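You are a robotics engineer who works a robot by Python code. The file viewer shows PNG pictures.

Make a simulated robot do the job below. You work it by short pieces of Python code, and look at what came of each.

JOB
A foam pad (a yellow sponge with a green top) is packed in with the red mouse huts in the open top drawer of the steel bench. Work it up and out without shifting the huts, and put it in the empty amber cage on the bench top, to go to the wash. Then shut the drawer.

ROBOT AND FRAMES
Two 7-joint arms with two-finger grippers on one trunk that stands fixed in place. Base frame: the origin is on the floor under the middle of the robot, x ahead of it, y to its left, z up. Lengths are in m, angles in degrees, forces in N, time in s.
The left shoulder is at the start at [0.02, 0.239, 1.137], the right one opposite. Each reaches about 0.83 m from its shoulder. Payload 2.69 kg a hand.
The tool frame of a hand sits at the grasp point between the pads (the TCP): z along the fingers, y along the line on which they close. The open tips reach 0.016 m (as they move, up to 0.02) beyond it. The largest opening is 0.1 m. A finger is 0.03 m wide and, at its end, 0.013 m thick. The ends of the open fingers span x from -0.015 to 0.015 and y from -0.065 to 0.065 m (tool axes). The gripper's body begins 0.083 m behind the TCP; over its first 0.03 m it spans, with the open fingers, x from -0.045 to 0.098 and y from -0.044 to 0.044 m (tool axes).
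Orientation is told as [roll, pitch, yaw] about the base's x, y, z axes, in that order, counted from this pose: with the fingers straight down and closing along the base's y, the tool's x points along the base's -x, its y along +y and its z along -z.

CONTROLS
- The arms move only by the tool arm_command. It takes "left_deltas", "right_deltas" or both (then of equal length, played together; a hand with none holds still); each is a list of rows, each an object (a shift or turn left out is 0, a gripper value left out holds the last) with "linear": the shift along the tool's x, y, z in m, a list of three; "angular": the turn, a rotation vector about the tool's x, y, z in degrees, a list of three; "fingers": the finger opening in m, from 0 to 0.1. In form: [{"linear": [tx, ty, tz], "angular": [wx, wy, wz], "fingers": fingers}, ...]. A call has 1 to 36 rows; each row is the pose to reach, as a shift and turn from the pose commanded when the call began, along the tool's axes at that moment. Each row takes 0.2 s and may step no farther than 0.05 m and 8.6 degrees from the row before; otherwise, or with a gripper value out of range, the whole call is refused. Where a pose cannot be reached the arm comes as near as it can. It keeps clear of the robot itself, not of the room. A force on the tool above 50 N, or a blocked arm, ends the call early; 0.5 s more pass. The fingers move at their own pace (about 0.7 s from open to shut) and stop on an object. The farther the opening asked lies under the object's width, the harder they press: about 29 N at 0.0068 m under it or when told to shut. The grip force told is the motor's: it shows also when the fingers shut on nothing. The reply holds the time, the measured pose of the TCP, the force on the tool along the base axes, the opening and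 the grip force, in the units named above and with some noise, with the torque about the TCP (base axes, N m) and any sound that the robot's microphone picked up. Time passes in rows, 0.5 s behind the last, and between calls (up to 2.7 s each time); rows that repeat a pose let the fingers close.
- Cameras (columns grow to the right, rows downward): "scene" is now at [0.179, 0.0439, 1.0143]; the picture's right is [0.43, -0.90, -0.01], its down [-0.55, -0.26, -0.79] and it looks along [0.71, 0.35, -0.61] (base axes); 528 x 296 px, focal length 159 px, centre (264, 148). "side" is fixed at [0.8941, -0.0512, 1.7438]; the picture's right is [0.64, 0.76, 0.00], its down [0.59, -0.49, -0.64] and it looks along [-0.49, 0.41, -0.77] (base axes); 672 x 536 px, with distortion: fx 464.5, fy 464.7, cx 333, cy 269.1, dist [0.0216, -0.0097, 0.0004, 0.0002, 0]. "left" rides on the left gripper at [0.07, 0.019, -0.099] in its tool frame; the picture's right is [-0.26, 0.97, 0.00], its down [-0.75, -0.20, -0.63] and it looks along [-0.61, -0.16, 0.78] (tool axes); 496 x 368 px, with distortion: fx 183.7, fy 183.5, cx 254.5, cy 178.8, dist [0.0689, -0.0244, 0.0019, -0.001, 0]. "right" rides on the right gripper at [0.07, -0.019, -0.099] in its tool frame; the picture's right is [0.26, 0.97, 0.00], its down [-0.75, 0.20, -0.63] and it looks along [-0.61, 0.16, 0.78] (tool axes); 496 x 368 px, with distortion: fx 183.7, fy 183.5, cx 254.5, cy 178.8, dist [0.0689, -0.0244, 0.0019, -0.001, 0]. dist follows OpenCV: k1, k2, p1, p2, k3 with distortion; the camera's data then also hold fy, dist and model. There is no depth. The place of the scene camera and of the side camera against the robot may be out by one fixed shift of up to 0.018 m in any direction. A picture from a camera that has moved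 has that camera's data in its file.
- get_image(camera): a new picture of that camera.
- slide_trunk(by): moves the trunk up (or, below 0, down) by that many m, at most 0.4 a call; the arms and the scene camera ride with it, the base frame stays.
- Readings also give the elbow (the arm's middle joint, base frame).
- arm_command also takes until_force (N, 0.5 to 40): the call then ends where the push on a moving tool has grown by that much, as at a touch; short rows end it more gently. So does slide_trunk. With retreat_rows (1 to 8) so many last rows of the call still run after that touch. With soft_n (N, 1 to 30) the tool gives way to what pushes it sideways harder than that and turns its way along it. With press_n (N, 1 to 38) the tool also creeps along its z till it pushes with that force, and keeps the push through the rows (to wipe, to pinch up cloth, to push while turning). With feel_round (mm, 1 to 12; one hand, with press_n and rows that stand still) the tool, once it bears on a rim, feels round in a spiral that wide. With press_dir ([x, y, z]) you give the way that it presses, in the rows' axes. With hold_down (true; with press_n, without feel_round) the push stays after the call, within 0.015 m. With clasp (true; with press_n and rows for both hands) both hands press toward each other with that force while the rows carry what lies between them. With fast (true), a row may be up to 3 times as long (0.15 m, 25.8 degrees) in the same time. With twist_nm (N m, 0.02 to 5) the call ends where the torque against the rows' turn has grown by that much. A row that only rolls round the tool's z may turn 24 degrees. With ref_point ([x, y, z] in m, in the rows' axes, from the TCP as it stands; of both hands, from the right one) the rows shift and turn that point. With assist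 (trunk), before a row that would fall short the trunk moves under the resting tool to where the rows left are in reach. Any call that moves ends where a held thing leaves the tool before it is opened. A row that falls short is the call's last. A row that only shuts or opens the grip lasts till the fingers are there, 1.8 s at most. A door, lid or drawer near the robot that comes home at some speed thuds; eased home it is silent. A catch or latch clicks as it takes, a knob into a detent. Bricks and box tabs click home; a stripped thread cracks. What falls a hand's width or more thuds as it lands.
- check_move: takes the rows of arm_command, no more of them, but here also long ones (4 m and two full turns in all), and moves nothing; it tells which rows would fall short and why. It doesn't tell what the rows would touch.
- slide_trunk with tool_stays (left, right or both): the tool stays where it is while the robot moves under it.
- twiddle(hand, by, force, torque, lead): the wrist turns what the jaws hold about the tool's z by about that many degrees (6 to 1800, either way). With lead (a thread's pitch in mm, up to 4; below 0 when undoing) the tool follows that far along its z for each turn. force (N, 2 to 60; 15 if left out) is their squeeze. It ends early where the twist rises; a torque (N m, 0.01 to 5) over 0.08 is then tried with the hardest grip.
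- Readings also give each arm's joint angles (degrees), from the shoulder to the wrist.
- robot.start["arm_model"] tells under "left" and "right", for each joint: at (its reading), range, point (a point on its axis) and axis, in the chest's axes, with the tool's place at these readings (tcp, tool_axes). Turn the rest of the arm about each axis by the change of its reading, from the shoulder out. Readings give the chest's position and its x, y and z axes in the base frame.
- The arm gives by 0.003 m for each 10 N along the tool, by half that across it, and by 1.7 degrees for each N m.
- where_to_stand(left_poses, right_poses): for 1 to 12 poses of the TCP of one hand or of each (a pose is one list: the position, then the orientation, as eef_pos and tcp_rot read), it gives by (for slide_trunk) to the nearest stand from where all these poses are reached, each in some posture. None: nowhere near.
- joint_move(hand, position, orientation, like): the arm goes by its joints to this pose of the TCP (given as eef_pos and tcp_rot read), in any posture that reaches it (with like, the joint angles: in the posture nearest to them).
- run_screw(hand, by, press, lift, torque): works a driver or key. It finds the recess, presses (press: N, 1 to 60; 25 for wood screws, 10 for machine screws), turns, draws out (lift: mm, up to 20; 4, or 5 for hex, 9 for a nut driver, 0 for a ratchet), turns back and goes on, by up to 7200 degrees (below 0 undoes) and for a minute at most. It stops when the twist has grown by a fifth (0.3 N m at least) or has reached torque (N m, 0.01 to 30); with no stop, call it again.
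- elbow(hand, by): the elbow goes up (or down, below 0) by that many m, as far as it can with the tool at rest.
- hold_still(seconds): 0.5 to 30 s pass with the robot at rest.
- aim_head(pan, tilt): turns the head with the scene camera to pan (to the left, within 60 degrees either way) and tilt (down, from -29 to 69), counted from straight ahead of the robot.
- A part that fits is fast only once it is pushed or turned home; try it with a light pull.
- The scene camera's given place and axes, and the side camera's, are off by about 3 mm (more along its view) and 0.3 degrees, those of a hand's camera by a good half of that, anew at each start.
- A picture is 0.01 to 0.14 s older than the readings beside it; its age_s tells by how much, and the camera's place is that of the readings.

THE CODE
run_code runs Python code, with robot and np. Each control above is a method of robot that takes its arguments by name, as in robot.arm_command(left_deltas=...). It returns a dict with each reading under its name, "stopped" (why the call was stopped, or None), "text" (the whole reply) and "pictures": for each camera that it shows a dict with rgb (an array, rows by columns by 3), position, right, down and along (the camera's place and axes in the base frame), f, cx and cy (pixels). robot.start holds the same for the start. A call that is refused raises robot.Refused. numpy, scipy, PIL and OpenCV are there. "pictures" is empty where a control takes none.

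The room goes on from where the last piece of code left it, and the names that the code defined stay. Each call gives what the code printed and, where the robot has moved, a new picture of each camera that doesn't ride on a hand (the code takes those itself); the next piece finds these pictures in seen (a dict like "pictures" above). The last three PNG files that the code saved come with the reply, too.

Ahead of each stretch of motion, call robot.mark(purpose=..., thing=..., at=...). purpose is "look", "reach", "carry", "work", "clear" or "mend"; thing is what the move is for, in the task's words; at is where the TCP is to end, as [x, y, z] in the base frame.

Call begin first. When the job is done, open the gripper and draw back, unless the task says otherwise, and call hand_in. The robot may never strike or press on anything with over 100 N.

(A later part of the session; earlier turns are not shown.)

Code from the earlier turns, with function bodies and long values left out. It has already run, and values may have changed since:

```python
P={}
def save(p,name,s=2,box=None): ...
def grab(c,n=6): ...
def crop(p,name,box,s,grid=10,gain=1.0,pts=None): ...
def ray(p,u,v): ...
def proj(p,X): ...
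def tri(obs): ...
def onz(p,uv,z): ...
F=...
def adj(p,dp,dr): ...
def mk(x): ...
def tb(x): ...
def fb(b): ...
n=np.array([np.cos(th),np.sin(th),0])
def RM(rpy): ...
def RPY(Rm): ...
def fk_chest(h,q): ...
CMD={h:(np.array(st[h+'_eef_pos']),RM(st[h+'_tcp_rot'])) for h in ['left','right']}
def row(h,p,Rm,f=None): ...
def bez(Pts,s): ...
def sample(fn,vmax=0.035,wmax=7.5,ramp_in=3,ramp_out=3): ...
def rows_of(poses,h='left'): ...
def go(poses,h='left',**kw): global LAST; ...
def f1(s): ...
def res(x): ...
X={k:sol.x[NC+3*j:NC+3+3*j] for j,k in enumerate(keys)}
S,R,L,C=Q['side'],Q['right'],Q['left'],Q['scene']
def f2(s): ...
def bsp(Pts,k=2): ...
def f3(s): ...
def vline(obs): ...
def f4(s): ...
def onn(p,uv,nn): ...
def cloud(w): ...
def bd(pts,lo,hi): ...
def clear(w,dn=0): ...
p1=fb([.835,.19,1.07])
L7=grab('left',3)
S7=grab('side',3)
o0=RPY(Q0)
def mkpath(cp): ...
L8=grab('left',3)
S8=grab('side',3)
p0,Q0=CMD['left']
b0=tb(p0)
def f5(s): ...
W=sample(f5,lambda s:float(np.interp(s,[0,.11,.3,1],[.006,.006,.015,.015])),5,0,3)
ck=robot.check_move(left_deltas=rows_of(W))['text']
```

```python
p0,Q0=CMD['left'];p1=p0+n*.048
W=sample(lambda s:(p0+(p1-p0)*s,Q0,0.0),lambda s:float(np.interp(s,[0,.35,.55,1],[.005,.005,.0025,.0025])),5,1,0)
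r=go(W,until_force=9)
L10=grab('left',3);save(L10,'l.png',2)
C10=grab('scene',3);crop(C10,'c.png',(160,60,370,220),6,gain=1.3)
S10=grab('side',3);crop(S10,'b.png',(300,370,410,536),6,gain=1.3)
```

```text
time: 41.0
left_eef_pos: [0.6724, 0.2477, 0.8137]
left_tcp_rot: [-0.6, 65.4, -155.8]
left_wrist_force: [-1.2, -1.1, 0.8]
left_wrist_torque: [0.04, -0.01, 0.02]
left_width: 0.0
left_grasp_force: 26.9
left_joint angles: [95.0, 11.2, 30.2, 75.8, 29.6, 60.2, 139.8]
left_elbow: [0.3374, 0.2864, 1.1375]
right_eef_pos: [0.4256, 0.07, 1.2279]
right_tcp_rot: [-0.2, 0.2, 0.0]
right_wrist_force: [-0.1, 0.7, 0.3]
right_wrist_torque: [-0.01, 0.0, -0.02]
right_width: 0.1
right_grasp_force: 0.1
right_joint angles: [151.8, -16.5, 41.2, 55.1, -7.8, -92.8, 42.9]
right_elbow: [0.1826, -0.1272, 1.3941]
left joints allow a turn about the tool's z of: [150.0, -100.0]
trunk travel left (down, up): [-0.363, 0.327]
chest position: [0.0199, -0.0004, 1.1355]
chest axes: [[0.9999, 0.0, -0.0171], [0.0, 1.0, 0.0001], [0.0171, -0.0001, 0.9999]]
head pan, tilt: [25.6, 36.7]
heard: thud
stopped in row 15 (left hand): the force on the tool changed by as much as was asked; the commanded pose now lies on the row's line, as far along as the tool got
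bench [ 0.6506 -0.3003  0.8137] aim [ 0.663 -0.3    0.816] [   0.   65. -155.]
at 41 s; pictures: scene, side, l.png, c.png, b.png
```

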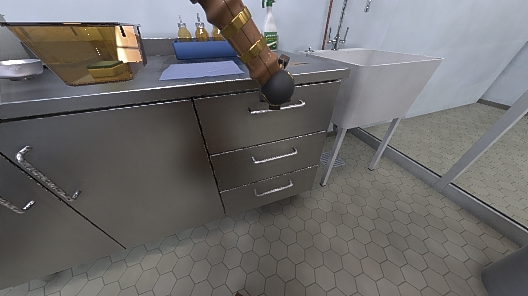

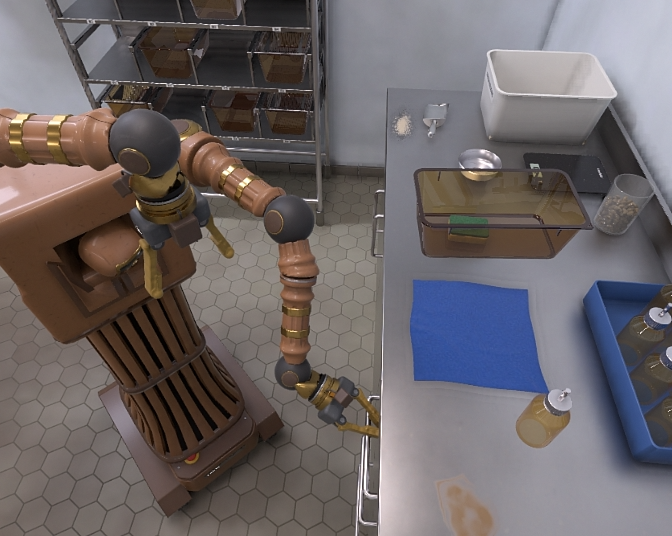

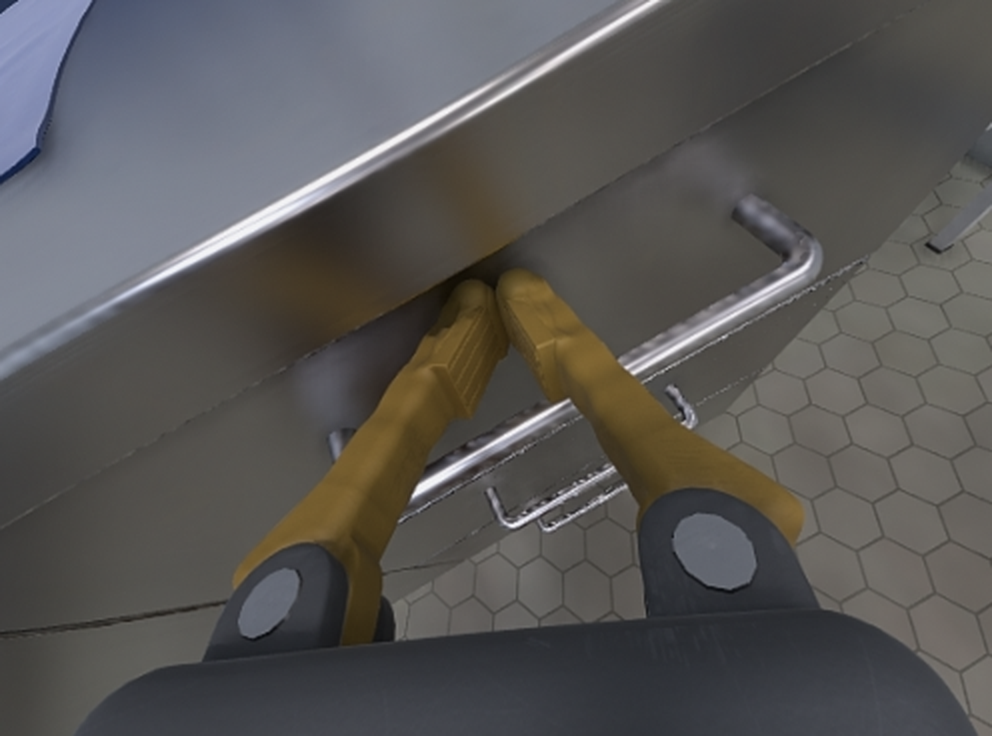

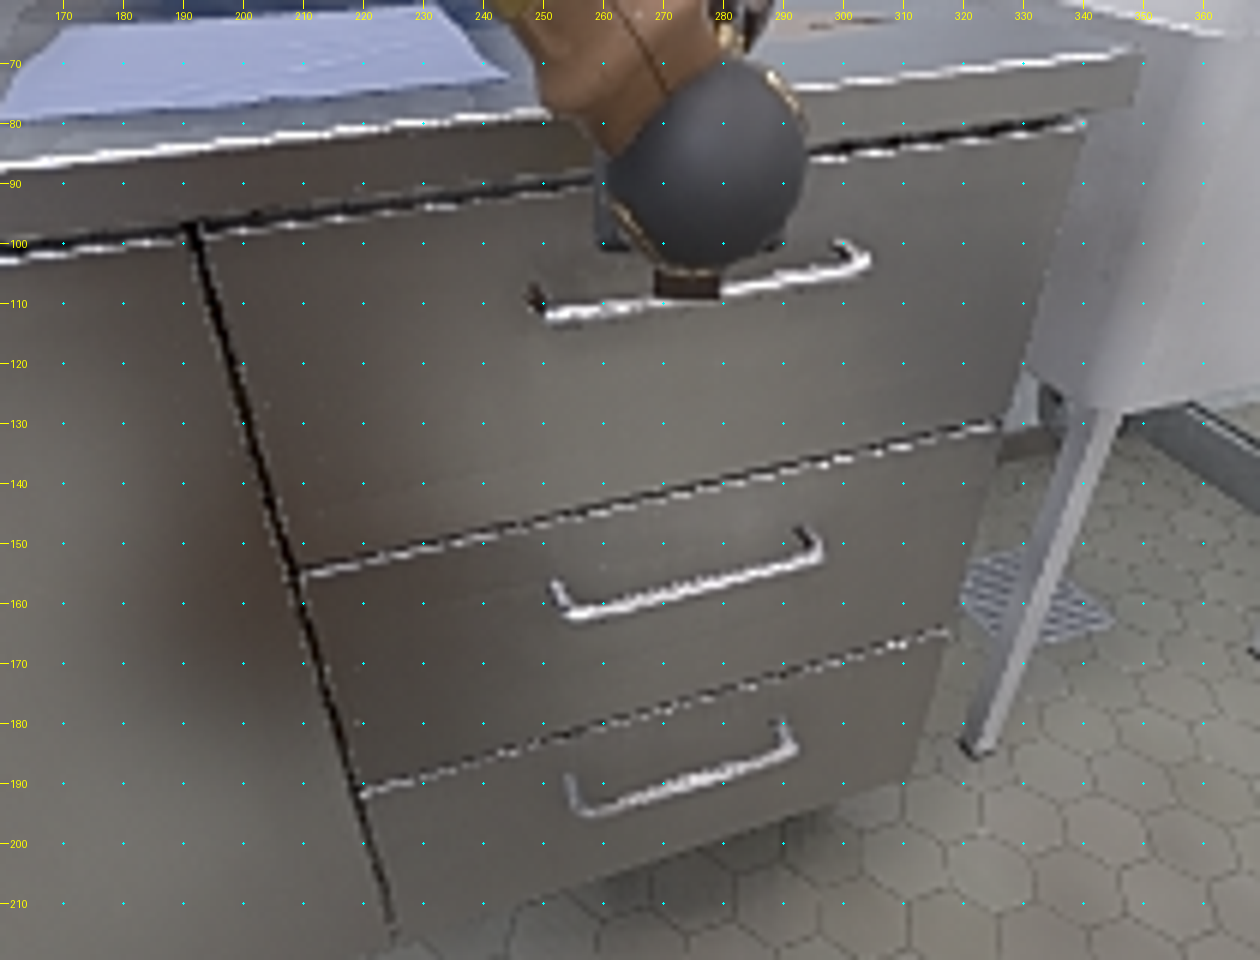

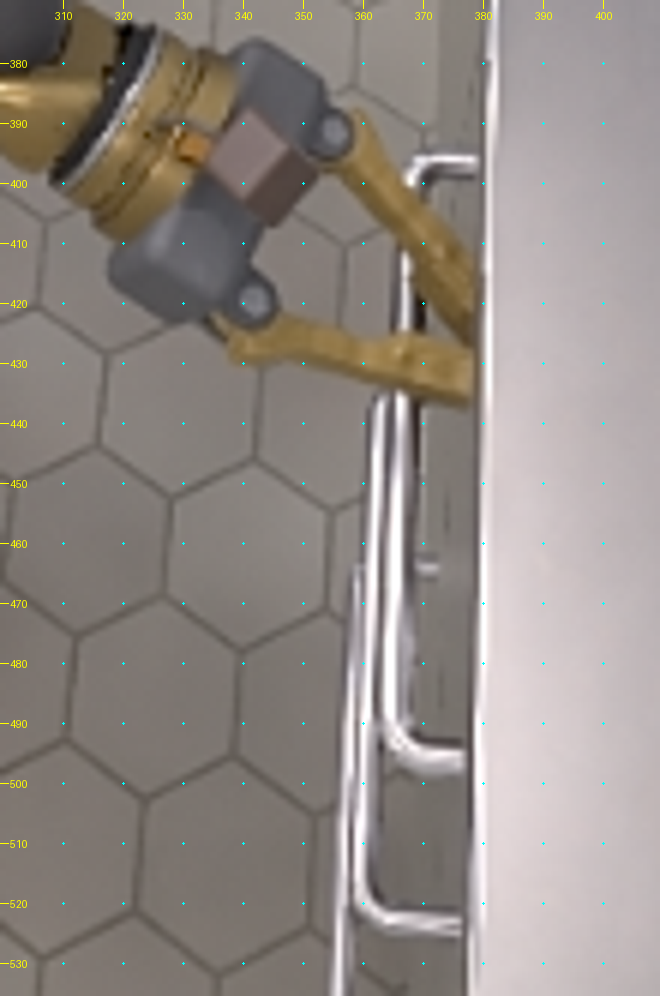

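```python
p0,Q0=CMD['left'];p1=p0+fb([-.15,.03,.04])
W=sample(lambda s:(bez([p0,p0-n*.07,p1],s),Q0,0.0 if s<.35 else 0.1),0.03,5,3,2)
ck=robot.check_move(left_deltas=rows_of(W))['text'];print(len(W),ck)
if ck.startswith('every'):
    robot.mark(purpose='clear',thing='top drawer',at=[float(a) for a in p1])
    r=go(W)
    L11=grab('left',3);save(L11,'l.png',2)
    C11=grab('scene',3);save(C11,'c.png',3)
    S11=grab('side',4)
    d=np.abs(S11['rgb']/S11['rgb'][:,400:].mean()-P['side']['rgb']/P['side']['rgb'][:,400:].mean())*300
    save(np.clip(d,0,255),'b.png',1.5)
    print('drawer top edge',tb(onz(C,(230,95),.835)),'door top edge',tb(onz(C,(180,100.7),.835)))
```

```text
8 every row is in reach
time: 43.0
left_eef_pos: [0.5468, 0.1613, 0.8524]
left_tcp_rot: [0.1, 65.3, -155.1]
left_wrist_force: [-0.1, -0.3, 0.7]
left_wrist_torque: [0.01, -0.01, 0.0]
left_width: 0.0999
left_grasp_force: 0.1
left_joint angles: [103.1, 6.7, 35.6, 105.8, 35.5, 85.2, 148.7]
left_elbow: [0.3402, 0.2596, 1.1887]
right_eef_pos: [0.4257, 0.0702, 1.2278]
right_tcp_rot: [-0.2, 0.2, 0.0]
right_wrist_force: [-0.3, 0.1, -0.3]
right_wrist_torque: [-0.02, 0.0, 0.0]
right_width: 0.1
right_grasp_force: 0.0
right_joint angles: [151.8, -16.5, 41.2, 55.0, -7.8, -92.8, 42.9]
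right_elbow: [0.1826, -0.1272, 1.3941]
left joints allow a turn about the tool's z of: [100.0, -110.0]
trunk travel left (down, up): [-0.363, 0.327]
chest position: [0.02, -0.0001, 1.1354]
chest axes: [[0.9999, 0.0, -0.0172], [0.0, 1.0, -0.0001], [0.0172, 0.0001, 0.9999]]
head pan, tilt: [25.6, 36.7]
bench [ 0.5007 -0.2726  0.8524] aim [ 0.5006 -0.2703  0.8537] [  -0.6   65.4 -155.8]
drawer top edge [ 0.6619 -0.1618  0.835 ] door top edge [ 0.6653 -0.0156  0.835 ]
at 43 s; pictures: scene, side, l.png, c.png, b.png
```

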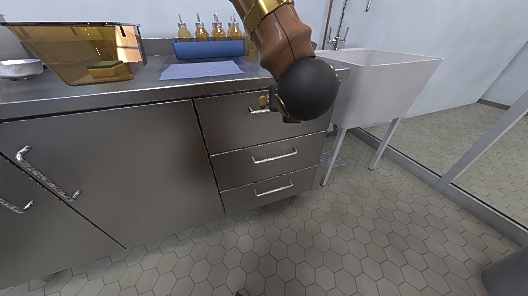

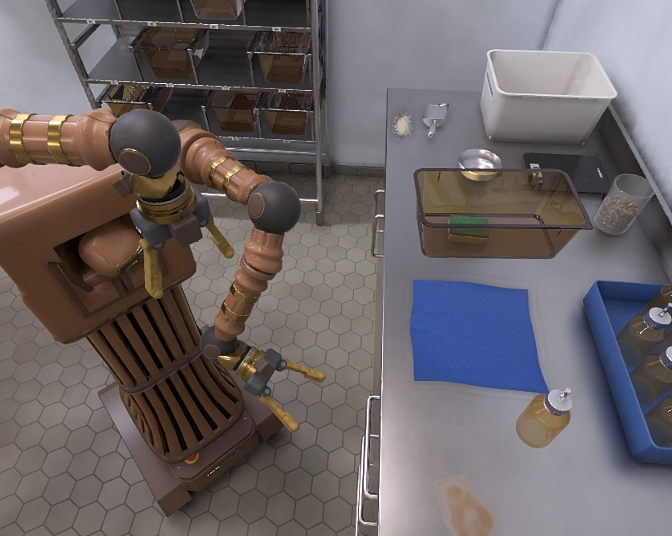

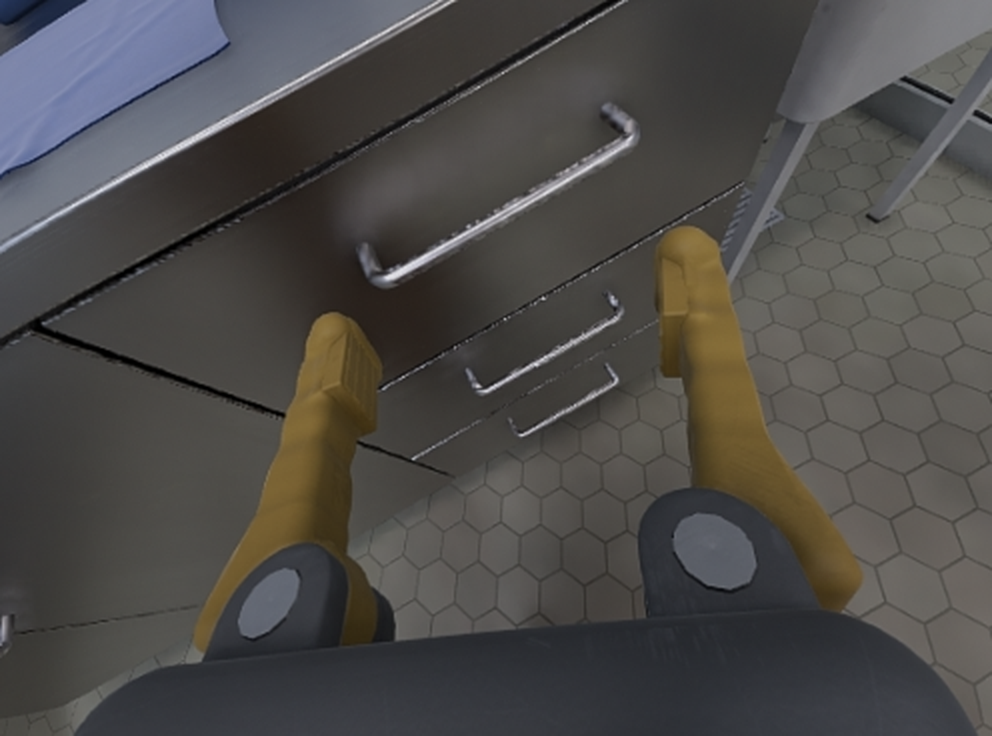

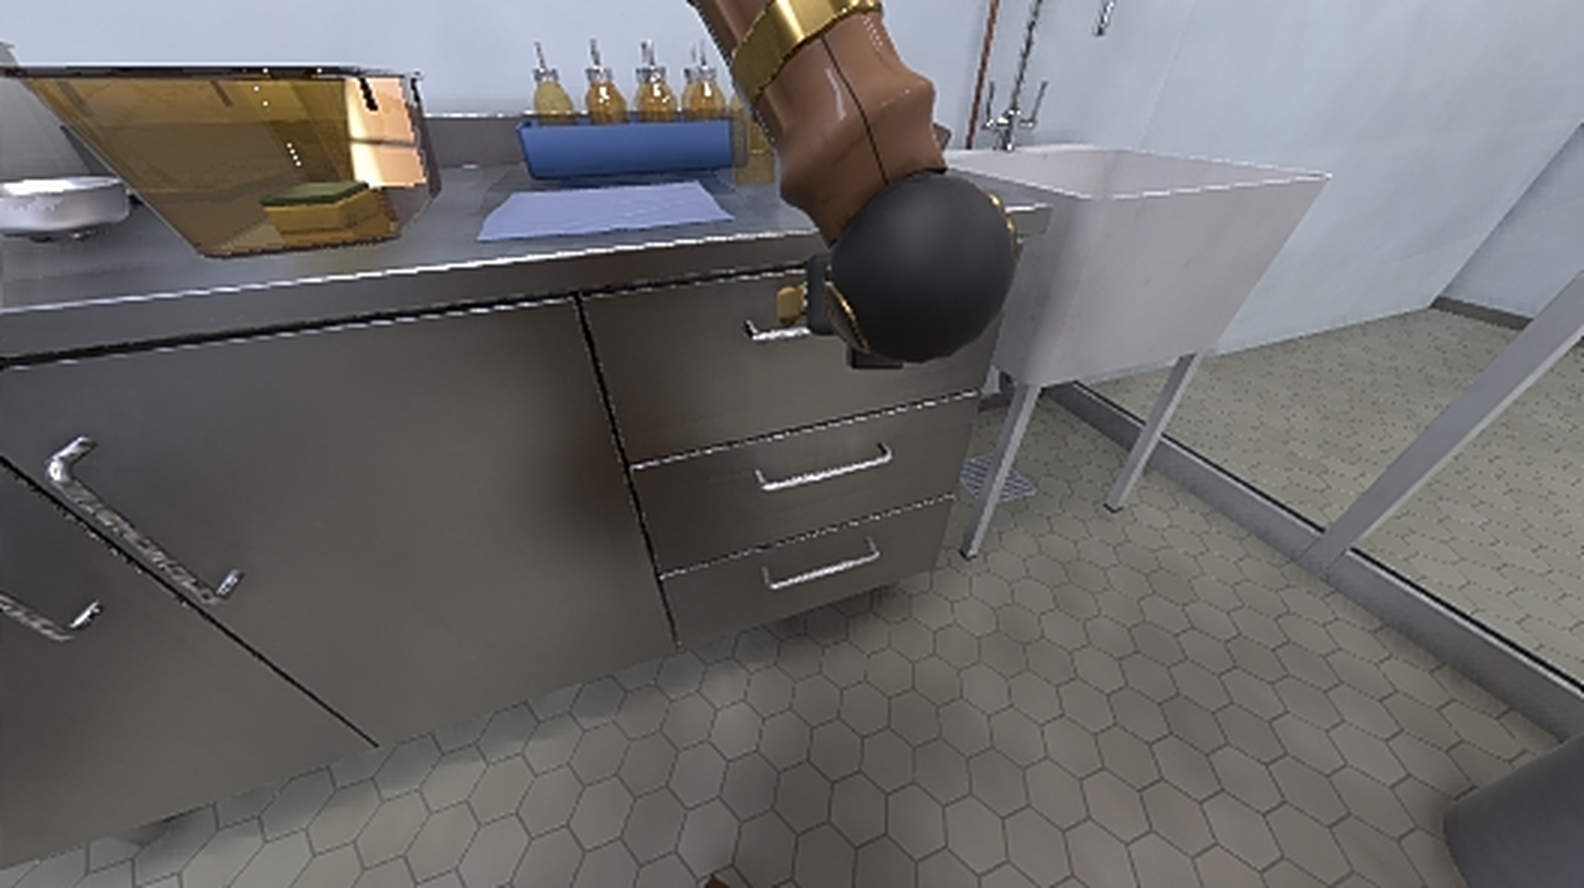

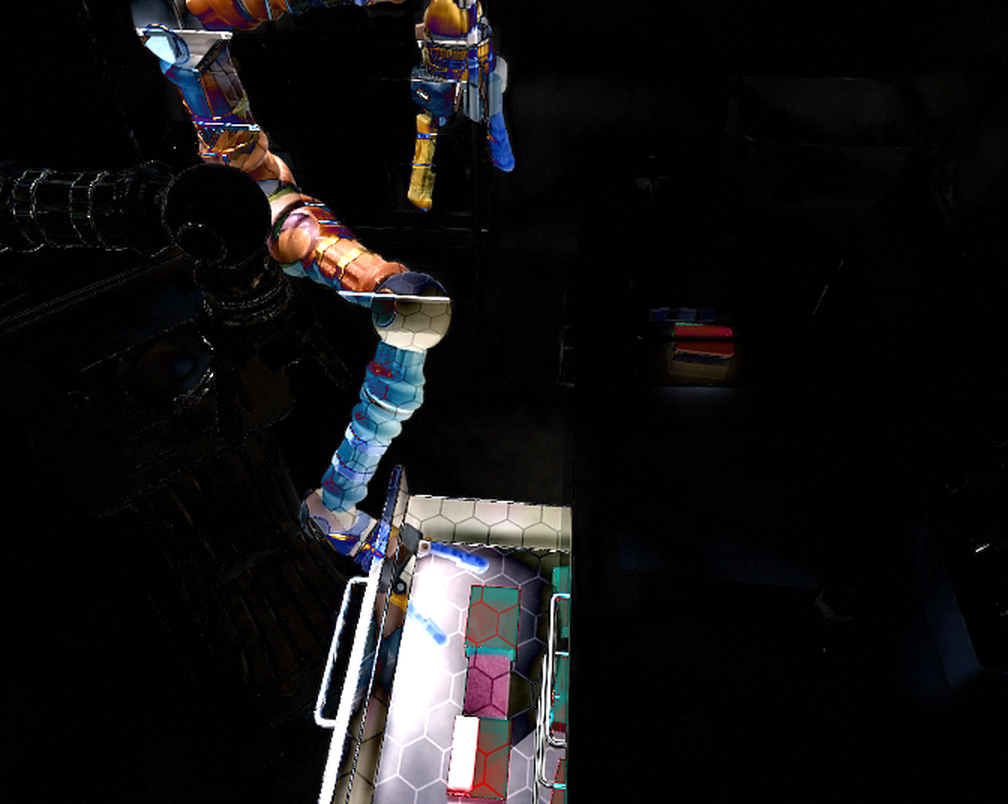

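Request:
hand_in()

```text
Handed in.
```

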